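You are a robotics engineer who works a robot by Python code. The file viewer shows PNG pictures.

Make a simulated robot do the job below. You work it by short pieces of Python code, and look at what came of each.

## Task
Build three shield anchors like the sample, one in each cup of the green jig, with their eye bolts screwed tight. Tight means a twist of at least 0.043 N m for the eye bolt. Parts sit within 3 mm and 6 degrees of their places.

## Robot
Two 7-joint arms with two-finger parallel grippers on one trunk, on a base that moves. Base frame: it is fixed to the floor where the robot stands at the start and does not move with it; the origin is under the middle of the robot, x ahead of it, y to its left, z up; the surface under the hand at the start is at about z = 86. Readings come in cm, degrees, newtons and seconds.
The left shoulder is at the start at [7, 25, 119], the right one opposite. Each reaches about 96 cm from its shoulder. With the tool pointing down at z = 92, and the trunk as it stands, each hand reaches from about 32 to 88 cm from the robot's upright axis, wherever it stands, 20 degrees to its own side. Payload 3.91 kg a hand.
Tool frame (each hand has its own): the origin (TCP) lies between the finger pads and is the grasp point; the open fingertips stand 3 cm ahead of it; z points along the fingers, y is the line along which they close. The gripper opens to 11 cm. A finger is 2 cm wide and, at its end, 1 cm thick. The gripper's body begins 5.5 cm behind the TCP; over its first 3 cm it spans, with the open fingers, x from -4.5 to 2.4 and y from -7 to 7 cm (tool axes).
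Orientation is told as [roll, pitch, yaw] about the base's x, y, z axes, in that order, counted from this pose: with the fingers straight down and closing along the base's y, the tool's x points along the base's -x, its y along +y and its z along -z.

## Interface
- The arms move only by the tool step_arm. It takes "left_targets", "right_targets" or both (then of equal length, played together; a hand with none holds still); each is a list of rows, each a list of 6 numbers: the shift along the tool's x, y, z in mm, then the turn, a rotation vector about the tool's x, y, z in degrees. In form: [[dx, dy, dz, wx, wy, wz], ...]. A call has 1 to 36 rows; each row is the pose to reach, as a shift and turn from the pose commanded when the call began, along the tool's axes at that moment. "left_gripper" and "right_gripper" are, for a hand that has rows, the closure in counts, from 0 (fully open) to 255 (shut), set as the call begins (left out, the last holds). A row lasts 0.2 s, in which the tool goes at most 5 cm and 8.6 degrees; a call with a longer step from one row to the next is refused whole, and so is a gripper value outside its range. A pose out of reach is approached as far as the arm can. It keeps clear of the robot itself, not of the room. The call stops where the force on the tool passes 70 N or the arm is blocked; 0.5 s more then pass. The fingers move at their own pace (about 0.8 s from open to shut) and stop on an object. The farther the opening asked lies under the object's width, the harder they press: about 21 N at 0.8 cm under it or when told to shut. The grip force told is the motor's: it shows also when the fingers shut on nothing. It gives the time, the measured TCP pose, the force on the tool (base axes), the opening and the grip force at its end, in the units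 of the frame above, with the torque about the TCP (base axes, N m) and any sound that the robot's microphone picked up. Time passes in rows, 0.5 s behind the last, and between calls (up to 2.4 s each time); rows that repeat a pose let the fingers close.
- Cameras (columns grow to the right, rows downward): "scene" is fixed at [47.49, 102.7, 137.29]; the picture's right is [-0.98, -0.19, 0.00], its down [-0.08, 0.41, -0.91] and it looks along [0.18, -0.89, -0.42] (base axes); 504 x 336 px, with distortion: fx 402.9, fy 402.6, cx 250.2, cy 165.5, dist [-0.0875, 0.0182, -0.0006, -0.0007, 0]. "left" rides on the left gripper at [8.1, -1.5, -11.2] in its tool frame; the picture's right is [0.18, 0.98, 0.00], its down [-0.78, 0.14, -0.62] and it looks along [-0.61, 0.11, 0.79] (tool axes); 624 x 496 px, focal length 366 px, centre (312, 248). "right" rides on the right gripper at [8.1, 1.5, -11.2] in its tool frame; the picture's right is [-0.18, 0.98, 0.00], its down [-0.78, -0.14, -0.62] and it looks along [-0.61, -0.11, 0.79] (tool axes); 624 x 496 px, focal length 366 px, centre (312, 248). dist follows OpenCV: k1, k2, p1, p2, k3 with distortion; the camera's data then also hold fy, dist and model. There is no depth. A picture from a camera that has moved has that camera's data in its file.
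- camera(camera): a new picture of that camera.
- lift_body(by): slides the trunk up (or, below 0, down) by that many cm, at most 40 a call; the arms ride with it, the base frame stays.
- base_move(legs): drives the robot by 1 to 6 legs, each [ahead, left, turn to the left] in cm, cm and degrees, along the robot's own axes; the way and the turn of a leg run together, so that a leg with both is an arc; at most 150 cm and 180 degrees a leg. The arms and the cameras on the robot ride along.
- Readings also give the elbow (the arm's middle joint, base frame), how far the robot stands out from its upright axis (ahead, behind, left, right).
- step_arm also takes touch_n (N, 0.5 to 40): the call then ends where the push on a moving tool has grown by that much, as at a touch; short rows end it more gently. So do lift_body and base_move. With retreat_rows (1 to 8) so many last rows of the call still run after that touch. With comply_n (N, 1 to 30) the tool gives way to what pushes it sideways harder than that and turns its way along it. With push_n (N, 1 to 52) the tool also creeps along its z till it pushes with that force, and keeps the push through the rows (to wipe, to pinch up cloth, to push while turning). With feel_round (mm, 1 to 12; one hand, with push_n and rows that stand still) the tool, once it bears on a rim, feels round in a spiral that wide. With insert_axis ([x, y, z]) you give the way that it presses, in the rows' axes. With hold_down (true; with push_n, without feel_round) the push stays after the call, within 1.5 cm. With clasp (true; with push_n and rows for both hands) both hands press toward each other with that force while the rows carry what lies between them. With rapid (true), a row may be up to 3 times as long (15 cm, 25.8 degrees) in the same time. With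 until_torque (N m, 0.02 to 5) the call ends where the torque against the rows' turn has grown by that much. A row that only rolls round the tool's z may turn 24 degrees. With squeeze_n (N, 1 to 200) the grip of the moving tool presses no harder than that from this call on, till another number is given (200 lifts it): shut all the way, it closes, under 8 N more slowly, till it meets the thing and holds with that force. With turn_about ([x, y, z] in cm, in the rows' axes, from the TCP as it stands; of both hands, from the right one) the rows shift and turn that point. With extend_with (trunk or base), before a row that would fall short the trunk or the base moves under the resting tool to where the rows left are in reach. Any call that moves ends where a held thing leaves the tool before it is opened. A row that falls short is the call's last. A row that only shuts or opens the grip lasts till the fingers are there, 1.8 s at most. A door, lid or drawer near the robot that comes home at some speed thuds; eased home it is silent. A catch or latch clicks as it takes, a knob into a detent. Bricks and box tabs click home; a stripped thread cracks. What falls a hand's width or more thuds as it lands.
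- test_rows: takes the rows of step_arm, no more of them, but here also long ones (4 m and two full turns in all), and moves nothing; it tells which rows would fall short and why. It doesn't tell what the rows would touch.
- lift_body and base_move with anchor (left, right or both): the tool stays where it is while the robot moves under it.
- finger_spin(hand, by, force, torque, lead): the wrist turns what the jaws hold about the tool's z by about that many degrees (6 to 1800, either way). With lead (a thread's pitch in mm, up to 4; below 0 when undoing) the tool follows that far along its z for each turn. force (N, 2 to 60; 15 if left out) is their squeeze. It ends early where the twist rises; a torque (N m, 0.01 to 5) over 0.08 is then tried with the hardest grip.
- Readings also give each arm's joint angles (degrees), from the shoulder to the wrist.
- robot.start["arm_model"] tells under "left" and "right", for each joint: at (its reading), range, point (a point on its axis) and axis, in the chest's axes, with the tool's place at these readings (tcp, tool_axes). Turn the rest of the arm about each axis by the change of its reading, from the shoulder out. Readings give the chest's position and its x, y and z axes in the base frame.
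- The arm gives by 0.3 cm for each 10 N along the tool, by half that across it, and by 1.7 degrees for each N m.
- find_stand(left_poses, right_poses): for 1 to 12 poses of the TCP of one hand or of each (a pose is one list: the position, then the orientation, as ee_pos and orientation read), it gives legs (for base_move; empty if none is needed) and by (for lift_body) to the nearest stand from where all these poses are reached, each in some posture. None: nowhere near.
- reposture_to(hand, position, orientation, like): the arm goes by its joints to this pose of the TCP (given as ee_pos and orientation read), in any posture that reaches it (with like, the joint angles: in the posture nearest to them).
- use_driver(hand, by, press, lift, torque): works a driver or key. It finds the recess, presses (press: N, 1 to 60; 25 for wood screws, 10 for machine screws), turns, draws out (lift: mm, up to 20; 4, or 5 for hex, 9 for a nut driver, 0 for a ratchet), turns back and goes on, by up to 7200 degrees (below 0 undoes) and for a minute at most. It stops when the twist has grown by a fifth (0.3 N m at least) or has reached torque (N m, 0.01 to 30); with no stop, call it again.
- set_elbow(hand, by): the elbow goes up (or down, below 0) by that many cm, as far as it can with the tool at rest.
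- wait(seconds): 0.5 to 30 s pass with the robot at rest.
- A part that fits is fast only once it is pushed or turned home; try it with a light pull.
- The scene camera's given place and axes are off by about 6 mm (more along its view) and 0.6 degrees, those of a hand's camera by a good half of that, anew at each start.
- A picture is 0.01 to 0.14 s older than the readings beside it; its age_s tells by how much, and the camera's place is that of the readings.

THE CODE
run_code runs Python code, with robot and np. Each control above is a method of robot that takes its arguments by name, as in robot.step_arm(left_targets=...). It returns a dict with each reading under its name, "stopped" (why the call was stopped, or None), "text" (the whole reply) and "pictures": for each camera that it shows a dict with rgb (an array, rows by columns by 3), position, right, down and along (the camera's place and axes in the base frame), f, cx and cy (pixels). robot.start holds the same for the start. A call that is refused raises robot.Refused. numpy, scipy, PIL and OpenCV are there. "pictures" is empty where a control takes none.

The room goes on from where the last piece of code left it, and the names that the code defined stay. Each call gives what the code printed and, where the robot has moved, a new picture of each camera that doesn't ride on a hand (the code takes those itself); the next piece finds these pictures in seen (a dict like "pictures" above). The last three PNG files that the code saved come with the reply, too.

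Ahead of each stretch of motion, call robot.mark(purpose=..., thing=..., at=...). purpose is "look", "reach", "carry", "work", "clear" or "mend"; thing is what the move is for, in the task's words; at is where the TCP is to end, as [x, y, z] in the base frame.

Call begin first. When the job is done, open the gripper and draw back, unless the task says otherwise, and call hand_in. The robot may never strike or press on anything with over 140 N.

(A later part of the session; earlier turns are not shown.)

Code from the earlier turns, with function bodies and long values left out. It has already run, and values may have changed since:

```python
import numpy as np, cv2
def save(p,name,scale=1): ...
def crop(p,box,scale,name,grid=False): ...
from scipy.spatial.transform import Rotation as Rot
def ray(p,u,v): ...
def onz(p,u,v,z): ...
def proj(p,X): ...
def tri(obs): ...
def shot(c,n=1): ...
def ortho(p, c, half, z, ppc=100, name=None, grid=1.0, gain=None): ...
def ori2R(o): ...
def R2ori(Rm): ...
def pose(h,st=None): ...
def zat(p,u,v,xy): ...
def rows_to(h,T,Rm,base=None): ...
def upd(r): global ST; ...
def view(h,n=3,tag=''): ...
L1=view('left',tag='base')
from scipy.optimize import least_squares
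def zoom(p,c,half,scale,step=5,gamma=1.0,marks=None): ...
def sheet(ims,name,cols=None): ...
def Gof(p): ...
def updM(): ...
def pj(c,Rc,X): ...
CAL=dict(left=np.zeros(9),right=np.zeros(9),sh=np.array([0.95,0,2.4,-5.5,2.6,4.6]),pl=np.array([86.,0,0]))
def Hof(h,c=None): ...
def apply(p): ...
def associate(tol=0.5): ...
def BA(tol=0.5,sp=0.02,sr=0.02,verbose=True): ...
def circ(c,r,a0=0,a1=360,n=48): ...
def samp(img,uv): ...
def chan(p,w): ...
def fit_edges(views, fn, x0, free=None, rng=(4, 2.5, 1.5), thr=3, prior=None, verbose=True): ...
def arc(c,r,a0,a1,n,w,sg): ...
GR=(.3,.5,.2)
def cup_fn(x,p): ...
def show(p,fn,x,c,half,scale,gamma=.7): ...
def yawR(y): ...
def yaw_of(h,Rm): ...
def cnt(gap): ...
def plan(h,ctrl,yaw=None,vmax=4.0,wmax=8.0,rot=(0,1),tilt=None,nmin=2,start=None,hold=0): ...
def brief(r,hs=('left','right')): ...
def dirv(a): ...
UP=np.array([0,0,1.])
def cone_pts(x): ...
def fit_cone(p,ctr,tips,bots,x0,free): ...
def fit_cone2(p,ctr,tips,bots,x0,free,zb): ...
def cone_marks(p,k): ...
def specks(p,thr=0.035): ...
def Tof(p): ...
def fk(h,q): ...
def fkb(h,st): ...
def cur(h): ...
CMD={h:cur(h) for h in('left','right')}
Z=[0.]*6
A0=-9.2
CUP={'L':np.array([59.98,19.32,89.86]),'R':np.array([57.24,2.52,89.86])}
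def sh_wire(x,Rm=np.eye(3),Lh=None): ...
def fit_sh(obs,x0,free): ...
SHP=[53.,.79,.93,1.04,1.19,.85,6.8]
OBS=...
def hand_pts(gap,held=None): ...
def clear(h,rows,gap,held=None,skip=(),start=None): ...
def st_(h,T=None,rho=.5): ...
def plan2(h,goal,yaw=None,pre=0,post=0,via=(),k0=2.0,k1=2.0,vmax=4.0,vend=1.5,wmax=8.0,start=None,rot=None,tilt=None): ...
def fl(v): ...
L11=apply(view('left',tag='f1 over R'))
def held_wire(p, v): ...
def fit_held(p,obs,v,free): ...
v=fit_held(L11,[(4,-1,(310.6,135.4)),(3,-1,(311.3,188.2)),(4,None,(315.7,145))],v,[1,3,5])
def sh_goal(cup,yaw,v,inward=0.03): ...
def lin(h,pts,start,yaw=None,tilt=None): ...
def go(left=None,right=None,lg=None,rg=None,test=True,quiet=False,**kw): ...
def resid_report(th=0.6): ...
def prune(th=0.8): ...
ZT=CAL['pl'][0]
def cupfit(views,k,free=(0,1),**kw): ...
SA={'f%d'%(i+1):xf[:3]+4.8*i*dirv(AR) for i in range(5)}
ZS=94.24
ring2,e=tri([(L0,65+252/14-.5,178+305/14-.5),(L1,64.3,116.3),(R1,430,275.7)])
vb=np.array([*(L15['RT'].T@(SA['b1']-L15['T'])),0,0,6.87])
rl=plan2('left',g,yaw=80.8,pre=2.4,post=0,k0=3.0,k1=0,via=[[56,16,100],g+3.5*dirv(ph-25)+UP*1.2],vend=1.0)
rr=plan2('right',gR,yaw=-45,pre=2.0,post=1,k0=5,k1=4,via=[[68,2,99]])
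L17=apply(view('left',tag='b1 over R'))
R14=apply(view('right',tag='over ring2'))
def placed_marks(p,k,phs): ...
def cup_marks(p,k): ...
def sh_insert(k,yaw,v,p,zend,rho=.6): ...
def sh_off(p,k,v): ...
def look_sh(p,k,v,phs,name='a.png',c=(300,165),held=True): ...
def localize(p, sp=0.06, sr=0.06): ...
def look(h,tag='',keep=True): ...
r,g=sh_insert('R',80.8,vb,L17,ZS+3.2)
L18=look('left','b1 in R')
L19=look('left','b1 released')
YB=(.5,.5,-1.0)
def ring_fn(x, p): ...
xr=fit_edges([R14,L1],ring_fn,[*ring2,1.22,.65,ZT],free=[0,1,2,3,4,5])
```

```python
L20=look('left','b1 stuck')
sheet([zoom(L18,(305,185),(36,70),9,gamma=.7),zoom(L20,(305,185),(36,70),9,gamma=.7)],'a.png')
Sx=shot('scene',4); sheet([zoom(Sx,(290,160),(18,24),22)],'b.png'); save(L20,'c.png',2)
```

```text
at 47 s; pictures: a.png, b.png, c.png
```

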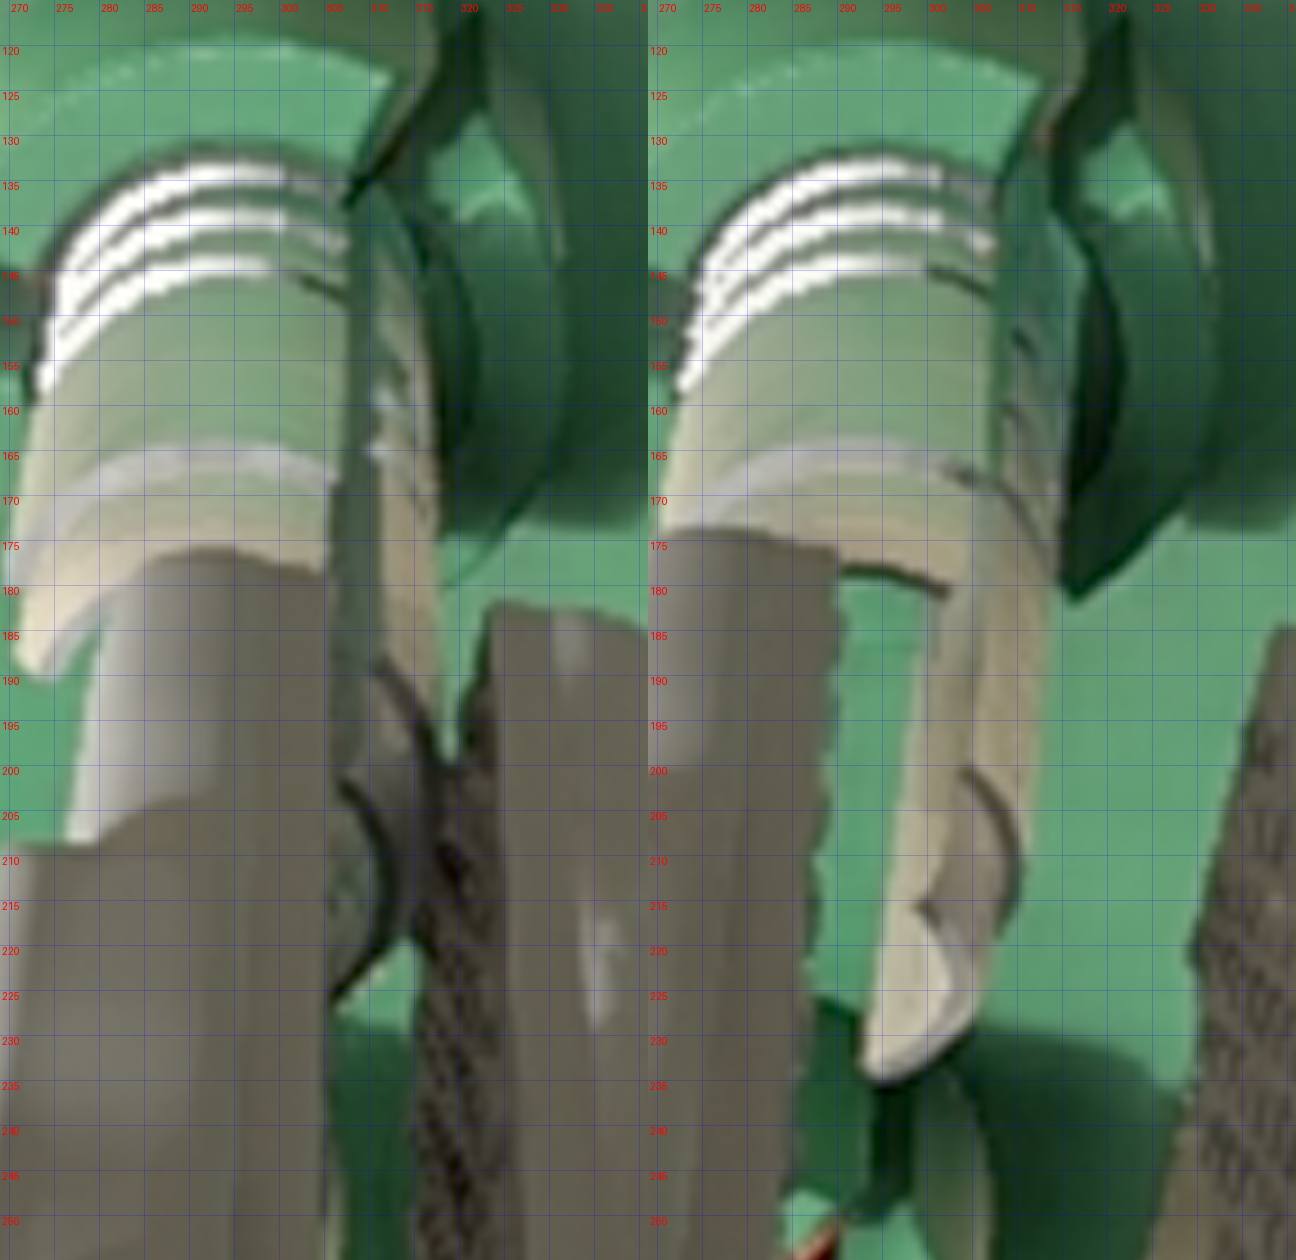

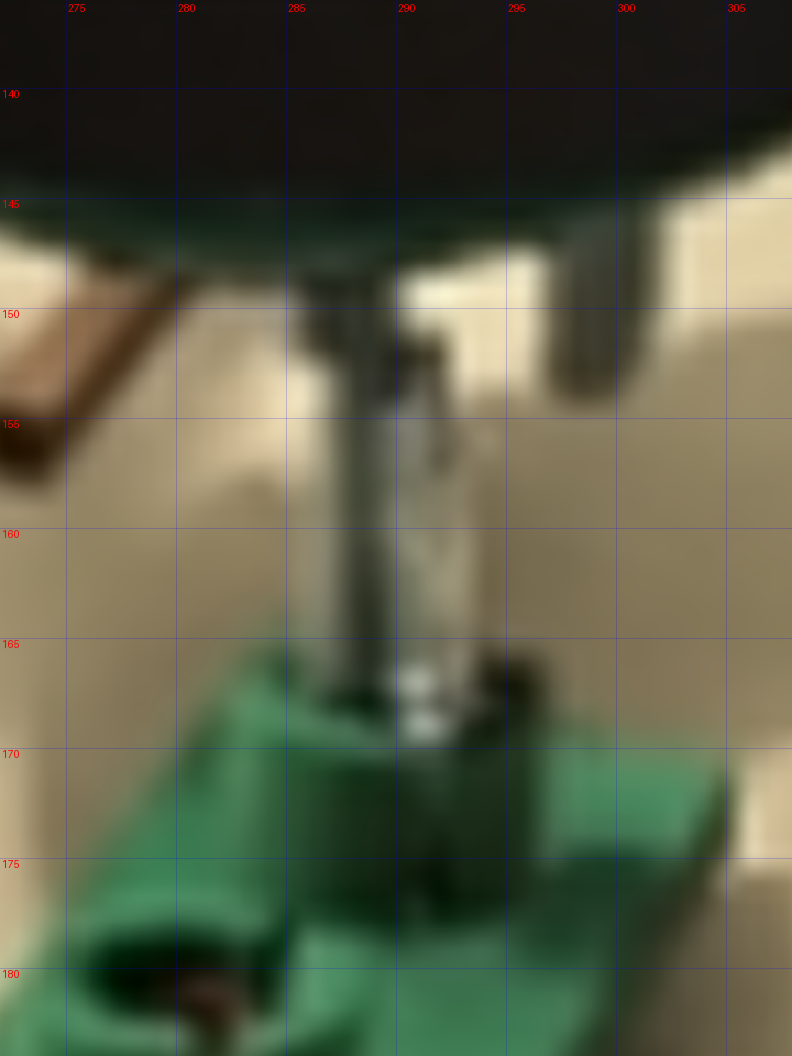

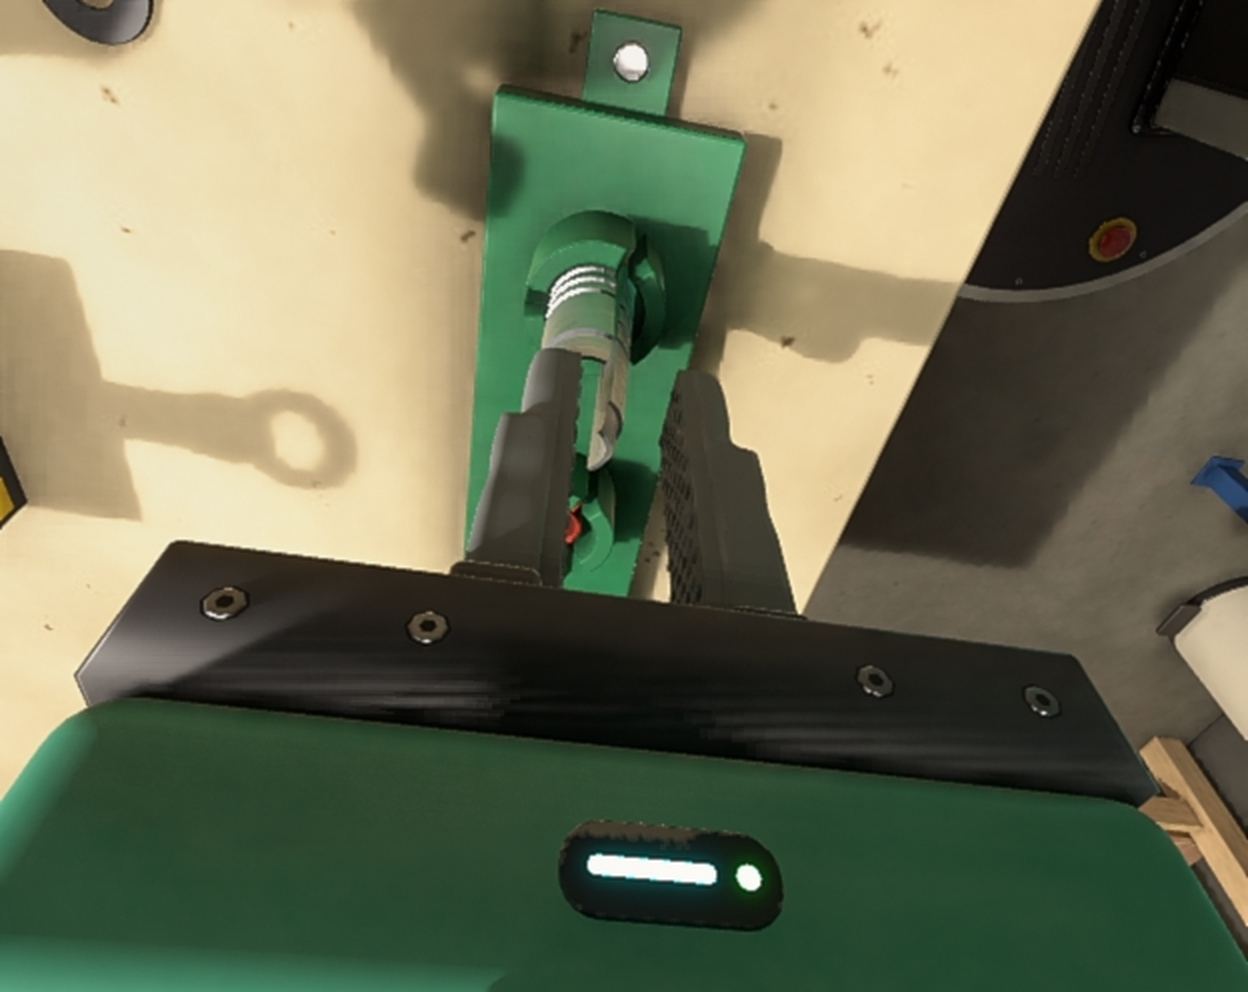

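```python
def pose_wire(x,ph):
    # x: axis point at the foot (3), tilt rotvec (base axes, deg)
    W=sh_wire([0,0,SHP[6],ph,*SHP]); Rm=Rot.from_rotvec(x[3:6],degrees=True).as_matrix()
    return [np.array(x[:3])+w@Rm.T for w in W]
def dense(q): return np.concatenate([np.linspace(a,b,25) for a,b in zip(q[:-1],q[1:])])
# rib places from the held picture
W=held_wire(L11,v); e0,e1=W[3][-1],W[4][-1]; tt=np.linspace(0,1,600)[:,None]; q=proj(L11,e0+(e1-e0)*tt)
ribs=[float(tt[np.abs(q[:,1]-y).argmin(),0]) for y in(153,159,165)]; print('ribs above foot',[(1-a)*(6.87-.85) for a in ribs])
obs=[(1,-1,(300,215.3)),(0,-1,(298,216)),(1,0,(294.5,235)),(0,0,(292.6,233.6)),(1,None,(305,225)),(0,None,(302.3,224)),(3,-1,(304.3,200)),(3,None,(310.8,211)),(6,None,(307.8,165)),(6,None,(305.5,187)),(6,None,(310.5,146)),(5,None,(297,205)),(5,None,(300,182))]
for zf in(87.4,87.8,88.2,88.6,None):
    def res(z):
        x=np.array(z); 
        if zf: x[2]=zf
        W=pose_wire(x,170.8); r=[]
        for k,e,uv in obs:
            q=proj(L20,W[k] if k<6 else W[6][-2:]) if k!=5 else proj(L20,W[5][:2])
            r.append([np.linalg.norm(dense(q)-uv,axis=1).min()] if e is None else q[e]-uv)
        r.append([max(0,np.linalg.norm(x[:2]-CUP['R'][:2])-.3)*3])
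        return np.concatenate(r)
    s=least_squares(res,[*CUP['R'][:2],zf or 88.2,-8,3,0],x_scale=[.1,.1,.1,1,1,1],diff_step=None); x=s.x
    W=pose_wire(x,170.8); print(zf,x[:2]-CUP['R'][:2],x[2:],'cost',round(s.cost,2),'top mid',W[1][12],'foot ends',W[4][0]-CUP['R'],W[4][-1]-CUP['R'])
xst=x
sheet([zoom(L20,(305,185),(36,70),8,gamma=.7,marks=[proj(L20,w) for w in W])],'a.png')
print(proj(Sx,[CUP['R'],CUP['M'],CUP['L'],W[1][0],W[1][-1],CUP['R']*[1,1,0]+[0,0,ZS]+.9*dirv(290.8),L20['T']+L20['RT']@[0,1.5,3]]))
```

```text
ribs above foot [2.361769616026711, 3.0652754590984976, 3.7386310517529218]
87.4 [-0.023 -0.178] [191.934 -15.931   3.258  -0.483] cost 4.84 top mid [ 56.721   4.295 198.549] foot ends [ -0.577   0.843 101.815] [ -0.881  -0.956 102.346]
87.8 [-0.026 -0.347] [-646.297  -14.983    3.201   -0.542] cost 2.8 top mid [  56.712    4.018 -639.65 ] foot ends [  -0.578    0.679 -736.4  ] [  -0.885   -1.128 -735.898]
88.2 [ 0.014 -0.021] [-16.907  -9.142   2.761  -0.585] cost 5.25 top mid [ 56.699   3.66  -10.107] foot ends [  -0.534    1.026 -106.91 ] [  -0.85    -0.822 -106.597]
88.6 [0.033 0.053] [-16.868  -6.026   2.516  -0.709] cost 12.51 top mid [ 56.689   3.365 -10.015] foot ends [  -0.511    1.108 -106.816] [  -0.833   -0.754 -106.605]
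None [-0.002 -0.051] [ 87.766 -12.23    2.974  -0.669] cost 2.6 top mid [56.711  3.994 94.493] foot ends [-0.55   0.987 -2.29 ] [-0.864 -0.842 -1.877]
[[286.294 168.655]
 [277.253 181.926]
 [266.847 197.178]
 [286.222 157.021]
 [287.79  153.898]
 [286.086 152.767]
 [295.316 154.54 ]]
at 47 s; pictures: a.png
```

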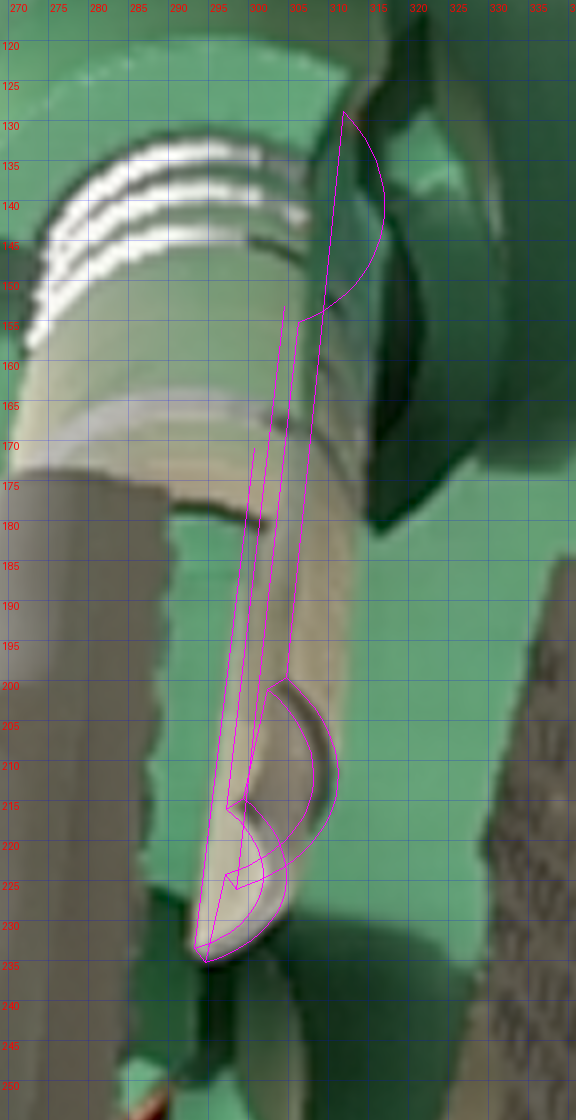

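```python
U,Wd=dirv(A0),dirv(A0+90)
def uw(k,u,w,z): return CUP[k]*[1,1,0]+U*u+Wd*w+UP*z
g=uw('R',-.5,4.2,97.6)
robot.mark(purpose='mend',thing='tilted shield',at=fl(uw('R',-.8,2,96)))
r=go(lin('left',[uw('R',-.62,.6,98.0),uw('R',-.5,2.6,98.2),g],CMD['left'],80.8))
L21=look('left','beside stuck')
sheet([zoom(L21,(305,115),(40,70),8,gamma=.7),zoom(L21,(305,115),(40,70),8,gamma=.7,step=0,marks=[proj(L21,w) for w in pose_wire(xst,170.8)]+cup_marks(L21,'R')+placed_marks(L21,'R',[290.8]))],'a.png')
```

```text
left T [57.52  6.81 97.59] ori [ 0.    0.04 80.65] T-cmd [ 0.07  0.12 -0.01] [-0.04  0.01 -0.15] F [0.2, -0.1, 0.6] gap 2.0 grip 0.0 q6,7 [89.2, -13.1]
t 48.0 stopped  []
at 48 s; pictures: scene, a.png
```

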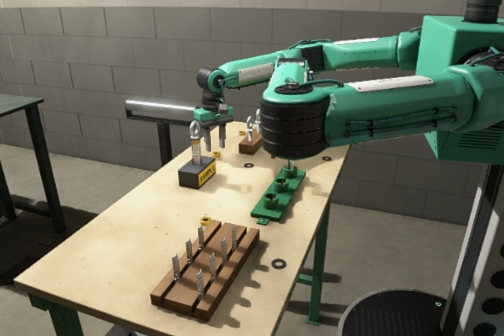

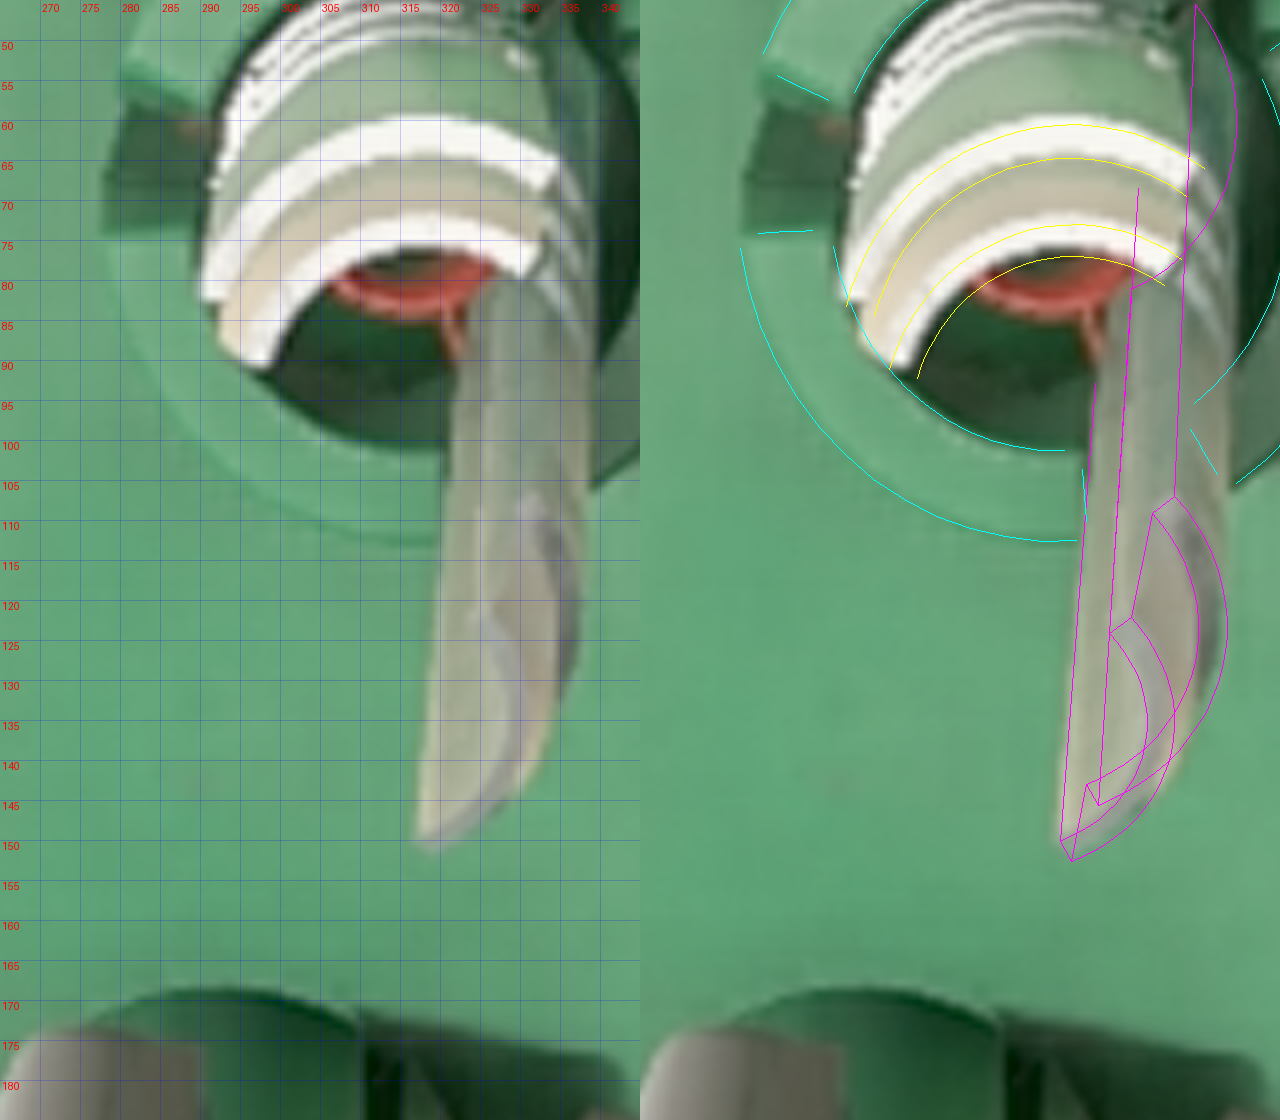

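```python
robot.mark(purpose='mend',thing='tilted shield',at=fl(uw('R',-.8,2,96)))
r=go(lin('left',[uw('R',-.5,4.1,96.8),uw('R',-.5,3.8,96.0)],st_('left',L21['T']),80.8),lg=0.1)
pts=[uw('R',-.5-.3*f,3.8-1.85*f,96.0) for f in np.linspace(0,1,8)[1:]]
r=go(lin('left',pts,CMD['left'],80.8),touch_n=3)
L22=look('left','pushed'); print((L22['T']-CUP['R'])@U,(L22['T']-CUP['R'])@Wd)
look_sh(L22,'R',vb,[290.8,170.8],held=False,c=(305,140))
```

```text
left T [57.32  6.34 95.99] ori [ 0.24  0.1  80.7 ] T-cmd [-0.04  0.08 -0.02] [-0.06  0.25 -0.1 ] F [0.4, 0.2, -0.2] gap 0.1 grip 0.0 q6,7 [88.3, -12.9]
t 49.0 stopped  []
left T [56.91  4.54 96.02] ori [ 0.21 -0.01 80.67] T-cmd [0.11 0.02 0.02] [ 0.05  0.21 -0.13] F [0.9, -0.4, -0.4] gap 0.1 grip 0.0 q6,7 [87.7, -10.6]
t 50.9 stopped  []
-0.735457782367591 1.9786007824604297
at 51 s; pictures: scene, a.png
```

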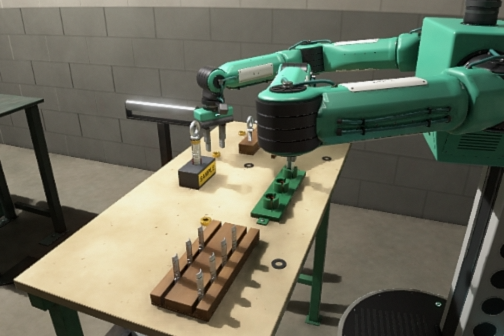

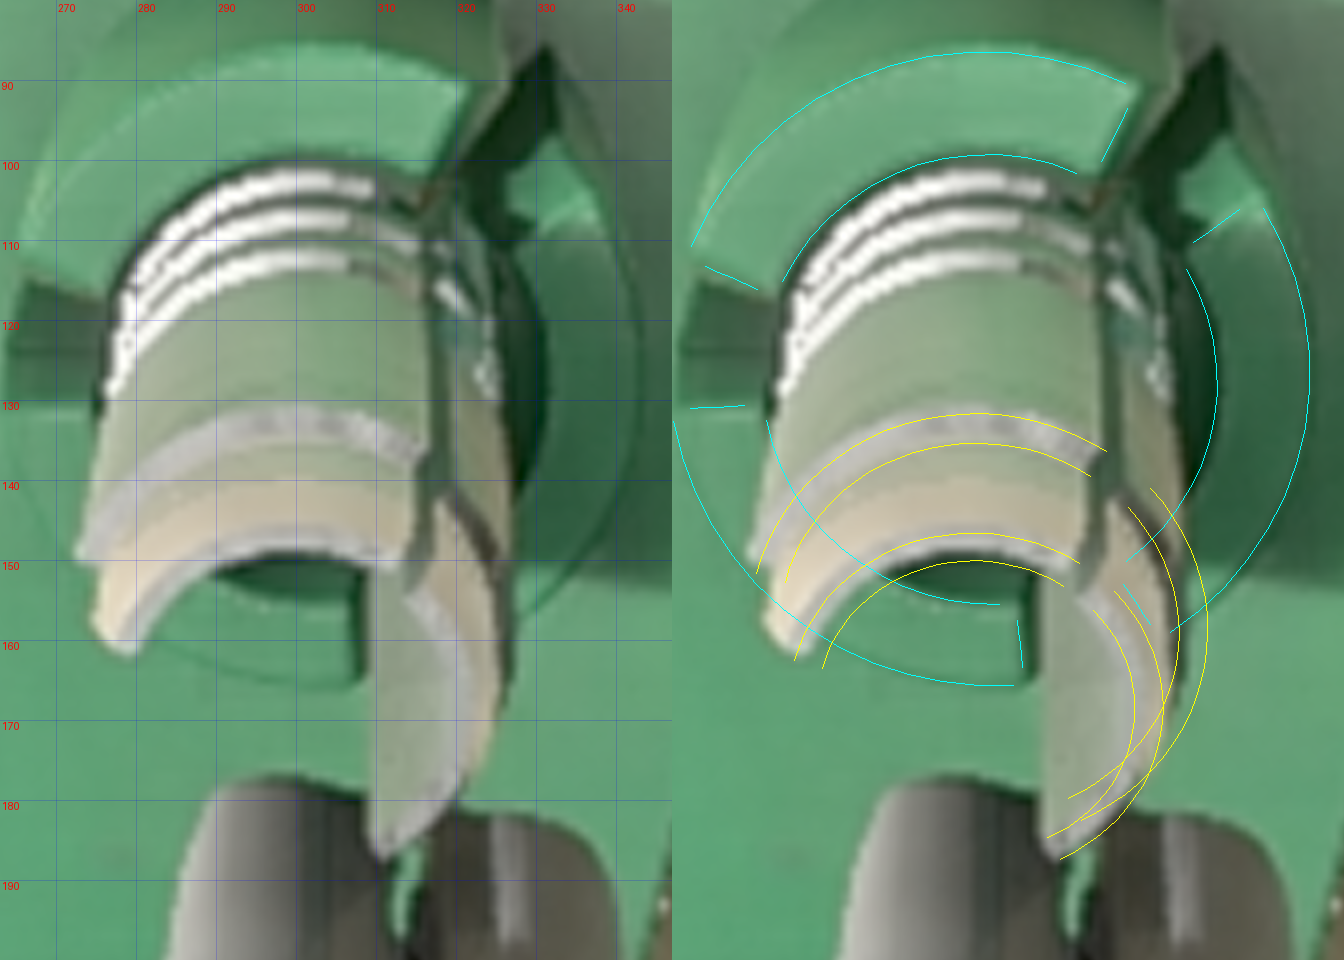

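```python
robot.mark(purpose='clear',thing='shield',at=fl(uw('R',-.6,4,98)))
r=go(lin('left',[uw('R',-.75,2.6,96.1),uw('R',-.6,4.0,97.6)],CMD['left'],80.8))
L23=look('left','after push')
look_sh(L23,'R',vb,[290.8,170.8],held=False,c=(312,95))
```

```text
left T [57.28  6.49 97.69] ori [-0.15 -0.05 80.74] T-cmd [-0.04 -0.02  0.09] [ 0.02 -0.15 -0.06] F [0.5, -0.2, -0.1] gap 0.1 grip 0.0 q6,7 [88.8, -12.4]
t 51.9 stopped  []
at 52 s; pictures: scene, a.png
```

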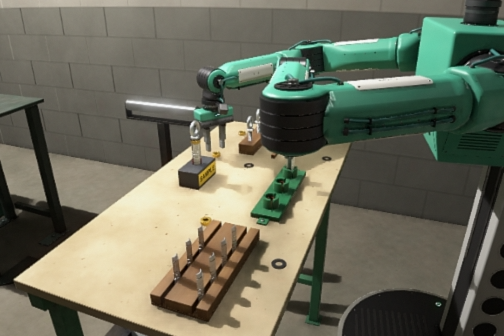

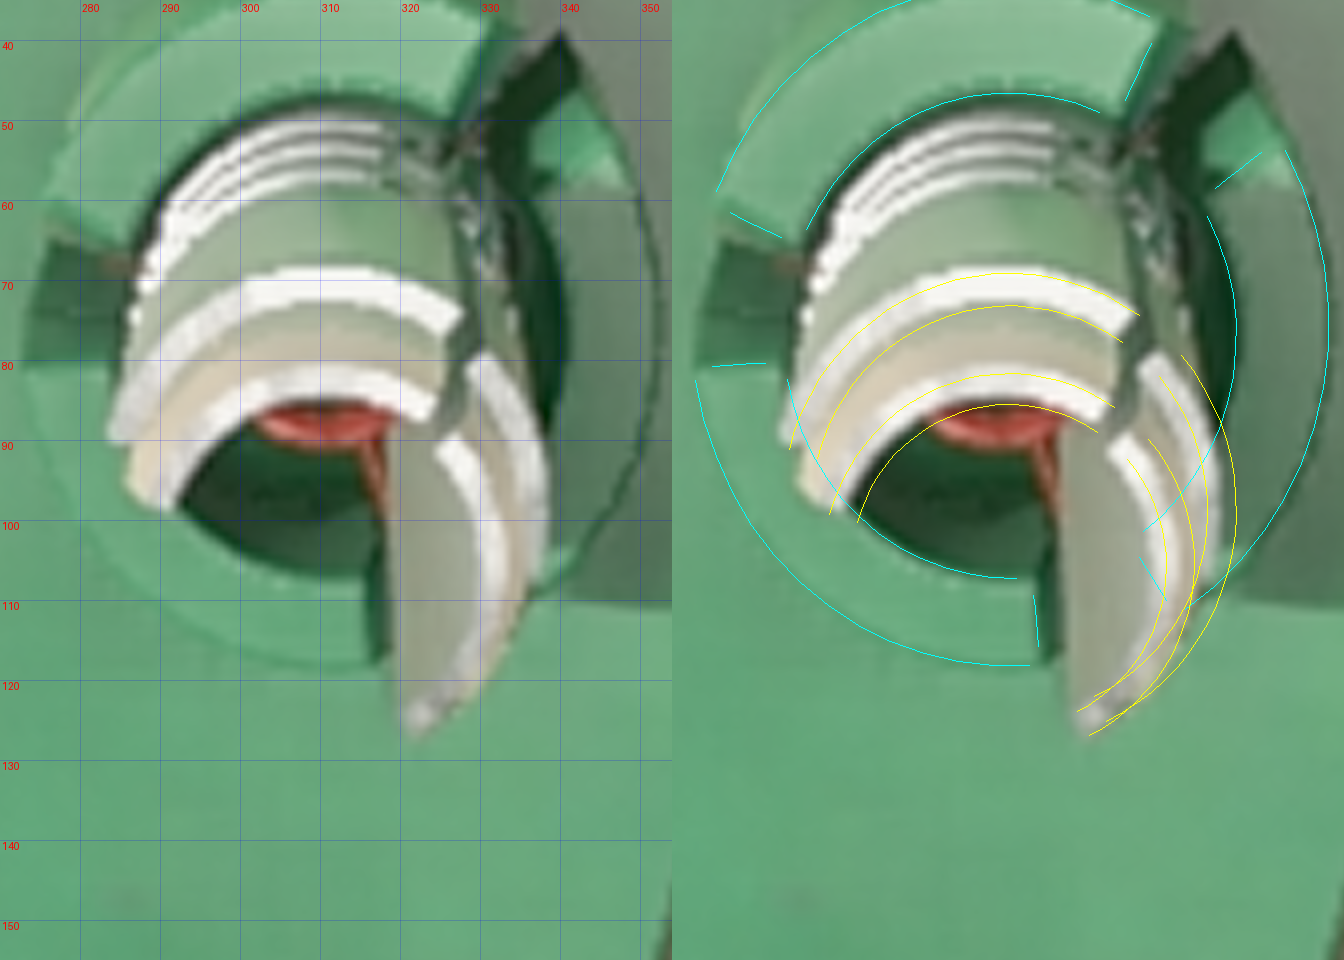

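```python
OBS['inR']=(*CUP['R'][:2],1.2,94.3)
DEP=0.68
def sh_grip(n,dep=None): return SA[n]+0.77*dirv(170.8)+UP*(3-(dep or DEP))
gL=sh_grip('f2'); 
rl=plan2('left',gL,yaw=80.8,pre=0,post=1.6,k0=0,k1=1.5,via=[[60,20,99]],vend=1.0); clear('left',rl,2.0,skip=('f2',))
gR=np.array([xr[0],xr[1],ZT+3.2]); st=st_('right',R14['T'])
rr=lin('right',[gR+UP*1.2,gR],st,-45); clear('right',rr,3.8,start=st)
robot.mark(purpose='reach',thing='shield and yellow cap',at=fl(gL))
r=go(rl,[Z]*(len(rl)-2)+rr,lg=2.0)
L24=look('left','at f2'); R15=look('right','at ring2')
print('shield in tool',L24['RT'].T@(SA['f2']-L24['T']),L24['nm'])
x=fit_edges([R15],ring_fn,xr,free=[0,1]); print('ring in tool',R15['RT'].T@(x[:3]-R15['T']),R15['nm'])
sheet([zoom(L24,(310,180),(30,45),10,gamma=.8,marks=[proj(L24,w) for w in sh_wire([*SA['f2'],170.8,*SHP])]),zoom(R15,(310,190),(55,45),7,step=0,marks=[proj(R15,a[0]) for a in ring_fn(x,R15)])],'a.png')
```

```text
left clear [('inR', 2.2), ('b2', 2.8), ('f3', 2.9)]
right clear [('bolt1', 3.0), ('brack0', 4.5), ('sample', 5.4)]
left T [64.22 38.41 95.85] ori [-0.13  0.04 80.74] T-cmd [ 0.02 -0.14  0.05] [-0.06 -0.12 -0.06] F [0.3, 0.4, 0.1] gap 1.97 grip 0.1 q6,7 [86.3, -58.4]
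right T [81.91 -9.99 89.03] ori [ -0.19   0.25 -44.6 ] T-cmd [ 0.12 -0.   -0.05] [0.04 0.31 0.4 ] F [0.7, 0.1, 0.4] gap 3.77 grip 0.1 q6,7 [85.6, -88.3]
t 55.5 stopped  []
shield in tool [-0.106 -0.69   2.394] 6
fit [81.886 -9.901 86.908  1.245  0.703 85.875] n 66 med 0.33
ring in tool [0.071 0.055 2.121] 0
at 56 s; pictures: scene, a.png
```

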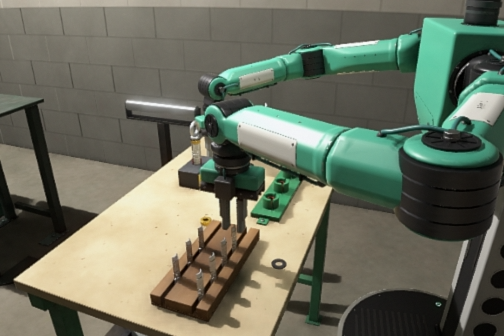

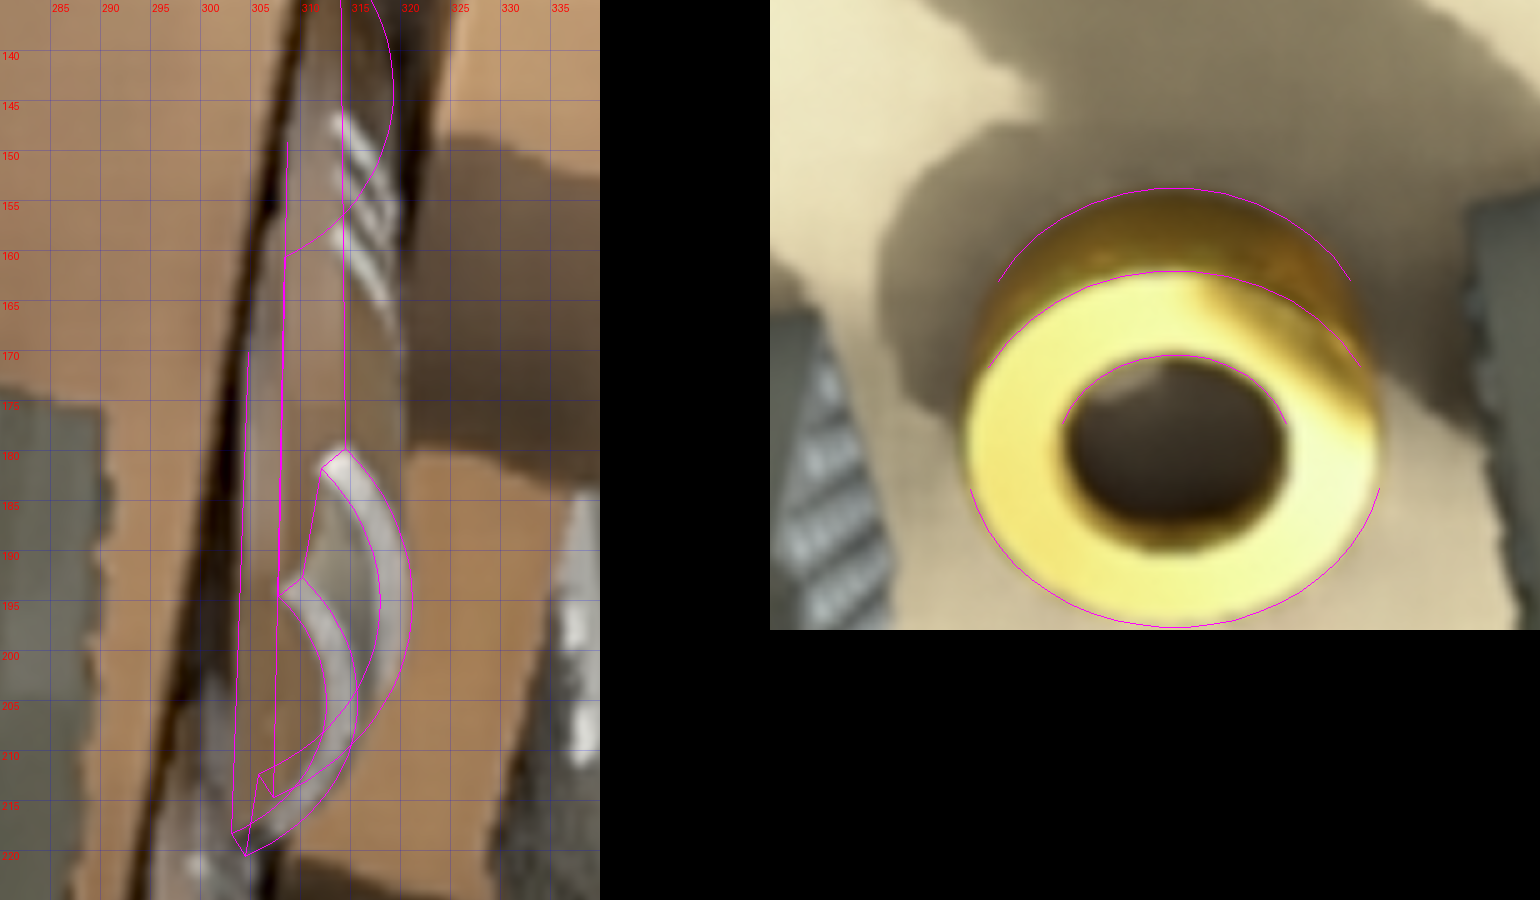

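```python
r=go([[0,0.5,0.6,0,0,0]],[[0,0.3,0,0,0,0]],lg=0,rg=0,squeeze_n=10)
L25=look('left','f2 held'); R16=look('right','ring2 held')
vb=np.array([*(L25['RT'].T@(SA['f2']-L25['T'])),0,0,6.87]); print(vb)
x=fit_edges([R16],ring_fn,x,free=[0,1]); vr=R16['RT'].T@(x[:3]-R16['T']); print('ring in tool',vr)
sheet([zoom(L25,(310,175),(25,50),10,gamma=.8),zoom(L25,(310,175),(25,50),10,gamma=.8,step=0,marks=[proj(L25,w) for w in held_wire(L25,vb)]),zoom(R16,(310,200),(40,45),6,step=0,marks=[proj(R16,a[0]) for a in ring_fn(x,R16)])],'a.png')
```

```text
left T [64.28 38.57 95.8 ] ori [-0.19  0.14 80.66] T-cmd [0.12 0.04 0.06] [-0.16 -0.15 -0.13] F [0.6, 0.5, 1.9] gap 0.45 grip 10.8 q6,7 [86.0, -58.5]
right T [81.78 -9.94 89.16] ori [ -0.26  -0.04 -45.12] T-cmd [-0.06  0.03  0.09] [-0.22  0.12 -0.17] F [-0.4, -0.1, 0.0] gap 2.52 grip 8.5 q6,7 [85.6, -87.7]
t 57.2 stopped  []
[-0.086 -0.719  2.323  0.     0.     6.87 ]
fit [81.792 -9.988 86.908  1.245  0.703 85.875] n 65 med 0.2
ring in tool [-0.038 -0.015  2.25 ]
at 57 s; pictures: scene, a.png
```

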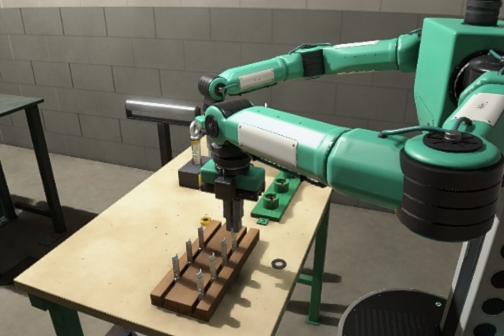

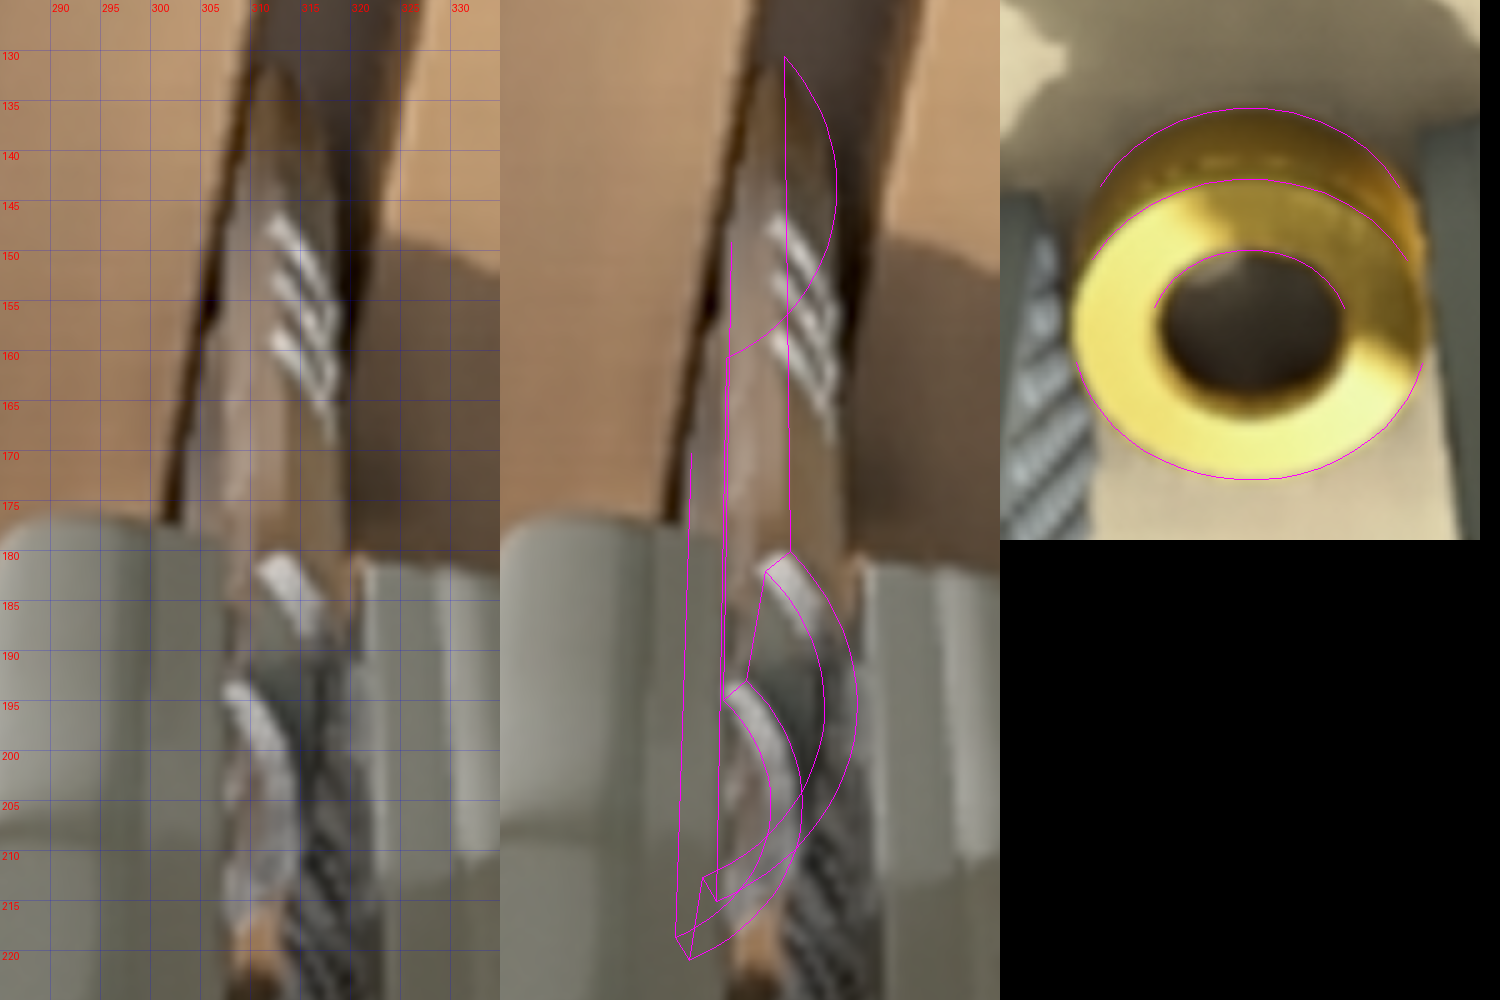

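```python
vb[1]=-.75; vb[3]=.4
SHELD=[(x,y,z) for x in(-1,1) for y in(-.3,.45) for z in(4,6.5,9.2)]
def sh_carry(n,k,ph,v,out=.3,via0=None,side=0):
    yaw=ph-90; g=sh_goal(CUP[k],yaw,v)+out*dirv(ph); g[2]=90.3+v[2]+v[5]; t0=CMD['left'][0]
    via=([via0] if via0 is not None else [])+[g+3.5*dirv(ph+side)+UP*1.2]
    rl=plan2('left',g,yaw=yaw,pre=2.4,post=0,k0=3.2,k1=0,via=via,vend=1.0,rot=None)
    # finish the turn before the last 2.5 cm
    L_=np.linalg.norm(np.diff(np.vstack([t0,plan2.pts]),axis=0),axis=1).sum()
    rl=plan2('left',g,yaw=yaw,pre=2.4,post=0,k0=3.2,k1=0,via=via,vend=1.0,rot=(2.4/L_,1-2.0/L_))
    OBS.pop(n,None); c=clear('left',rl,0.5,SHELD,skip=('srack','in'+k)); assert c>0.3
    print(len(rl),np.round(plan2.pts[-3:],1).tolist()); return rl,g
rl,g=sh_carry('f2','R',50.8,vb,via0=[63,20,101])
robot.mark(purpose='carry',thing='shield',at=fl(g))
r=go(rl)
L26=look('left','f2 over R'); sh_off(L26,'R',vb); look_sh(L26,'R',vb,[290.8,170.8],c=(298,150))
```

```text
left clear [('cupR', 0.4), ('cupM', 1.3), ('cupL', 1.8)]
19 [[59.6, 6.7, 100.3], [58.6, 4.5, 99.9], [57.9, 3.3, 99.5]]
left T [57.62  3.3  99.4 ] ori [ -0.15  -0.07 -39.05] T-cmd [-0.25 -0.04 -0.09] [-0.16  0.04  0.15] F [-0.5, 0.4, -0.7] gap 0.47 grip 11.5 q6,7 [90.0, -130.8]
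t 62.1 stopped  []
foot z 90.26 cup from axis (tangential, outward) [-0.157 -0.148] T [57.679  3.373 99.45 ] specks 13
at 62 s; pictures: scene, a.png
```

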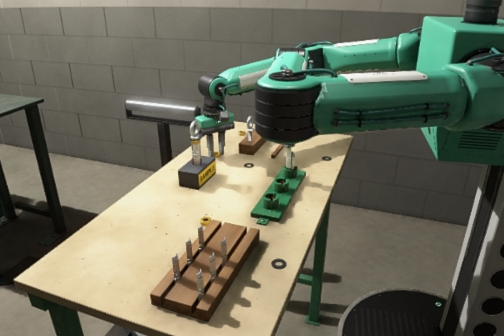

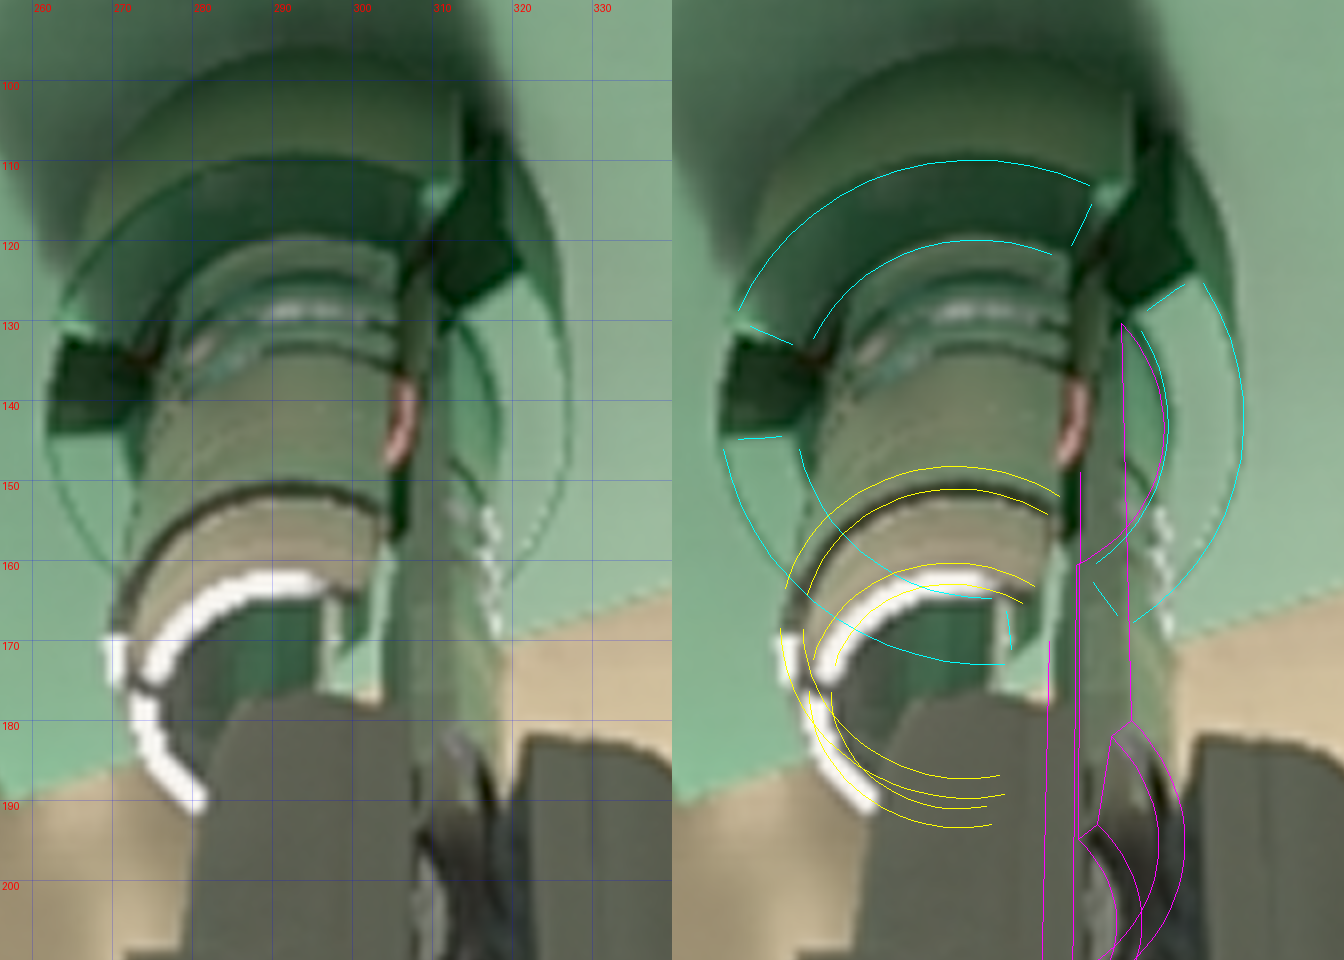

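```python
r,g=sh_insert('R',-39.2,vb,L26,ZS+3.18)
L27=look('left','f2 in R'); sh_off(L27,'R',vb); look_sh(L27,'R',vb,[290.8,170.8],c=(298,170))
```

```text
left T [57.8   3.02 97.48] ori [ -0.14  -0.08 -39.02] T-cmd [ 0.03 -0.07  0.04] [-0.16  0.03  0.18] F [-0.4, -0.1, -0.6] gap 0.47 grip 10.8 q6,7 [88.8, -130.8]
t 63.6 stopped  []
foot z 88.27 cup from axis (tangential, outward) [0.101 0.039] T [57.764  3.065 97.46 ] specks 13
at 64 s; pictures: scene, a.png
```

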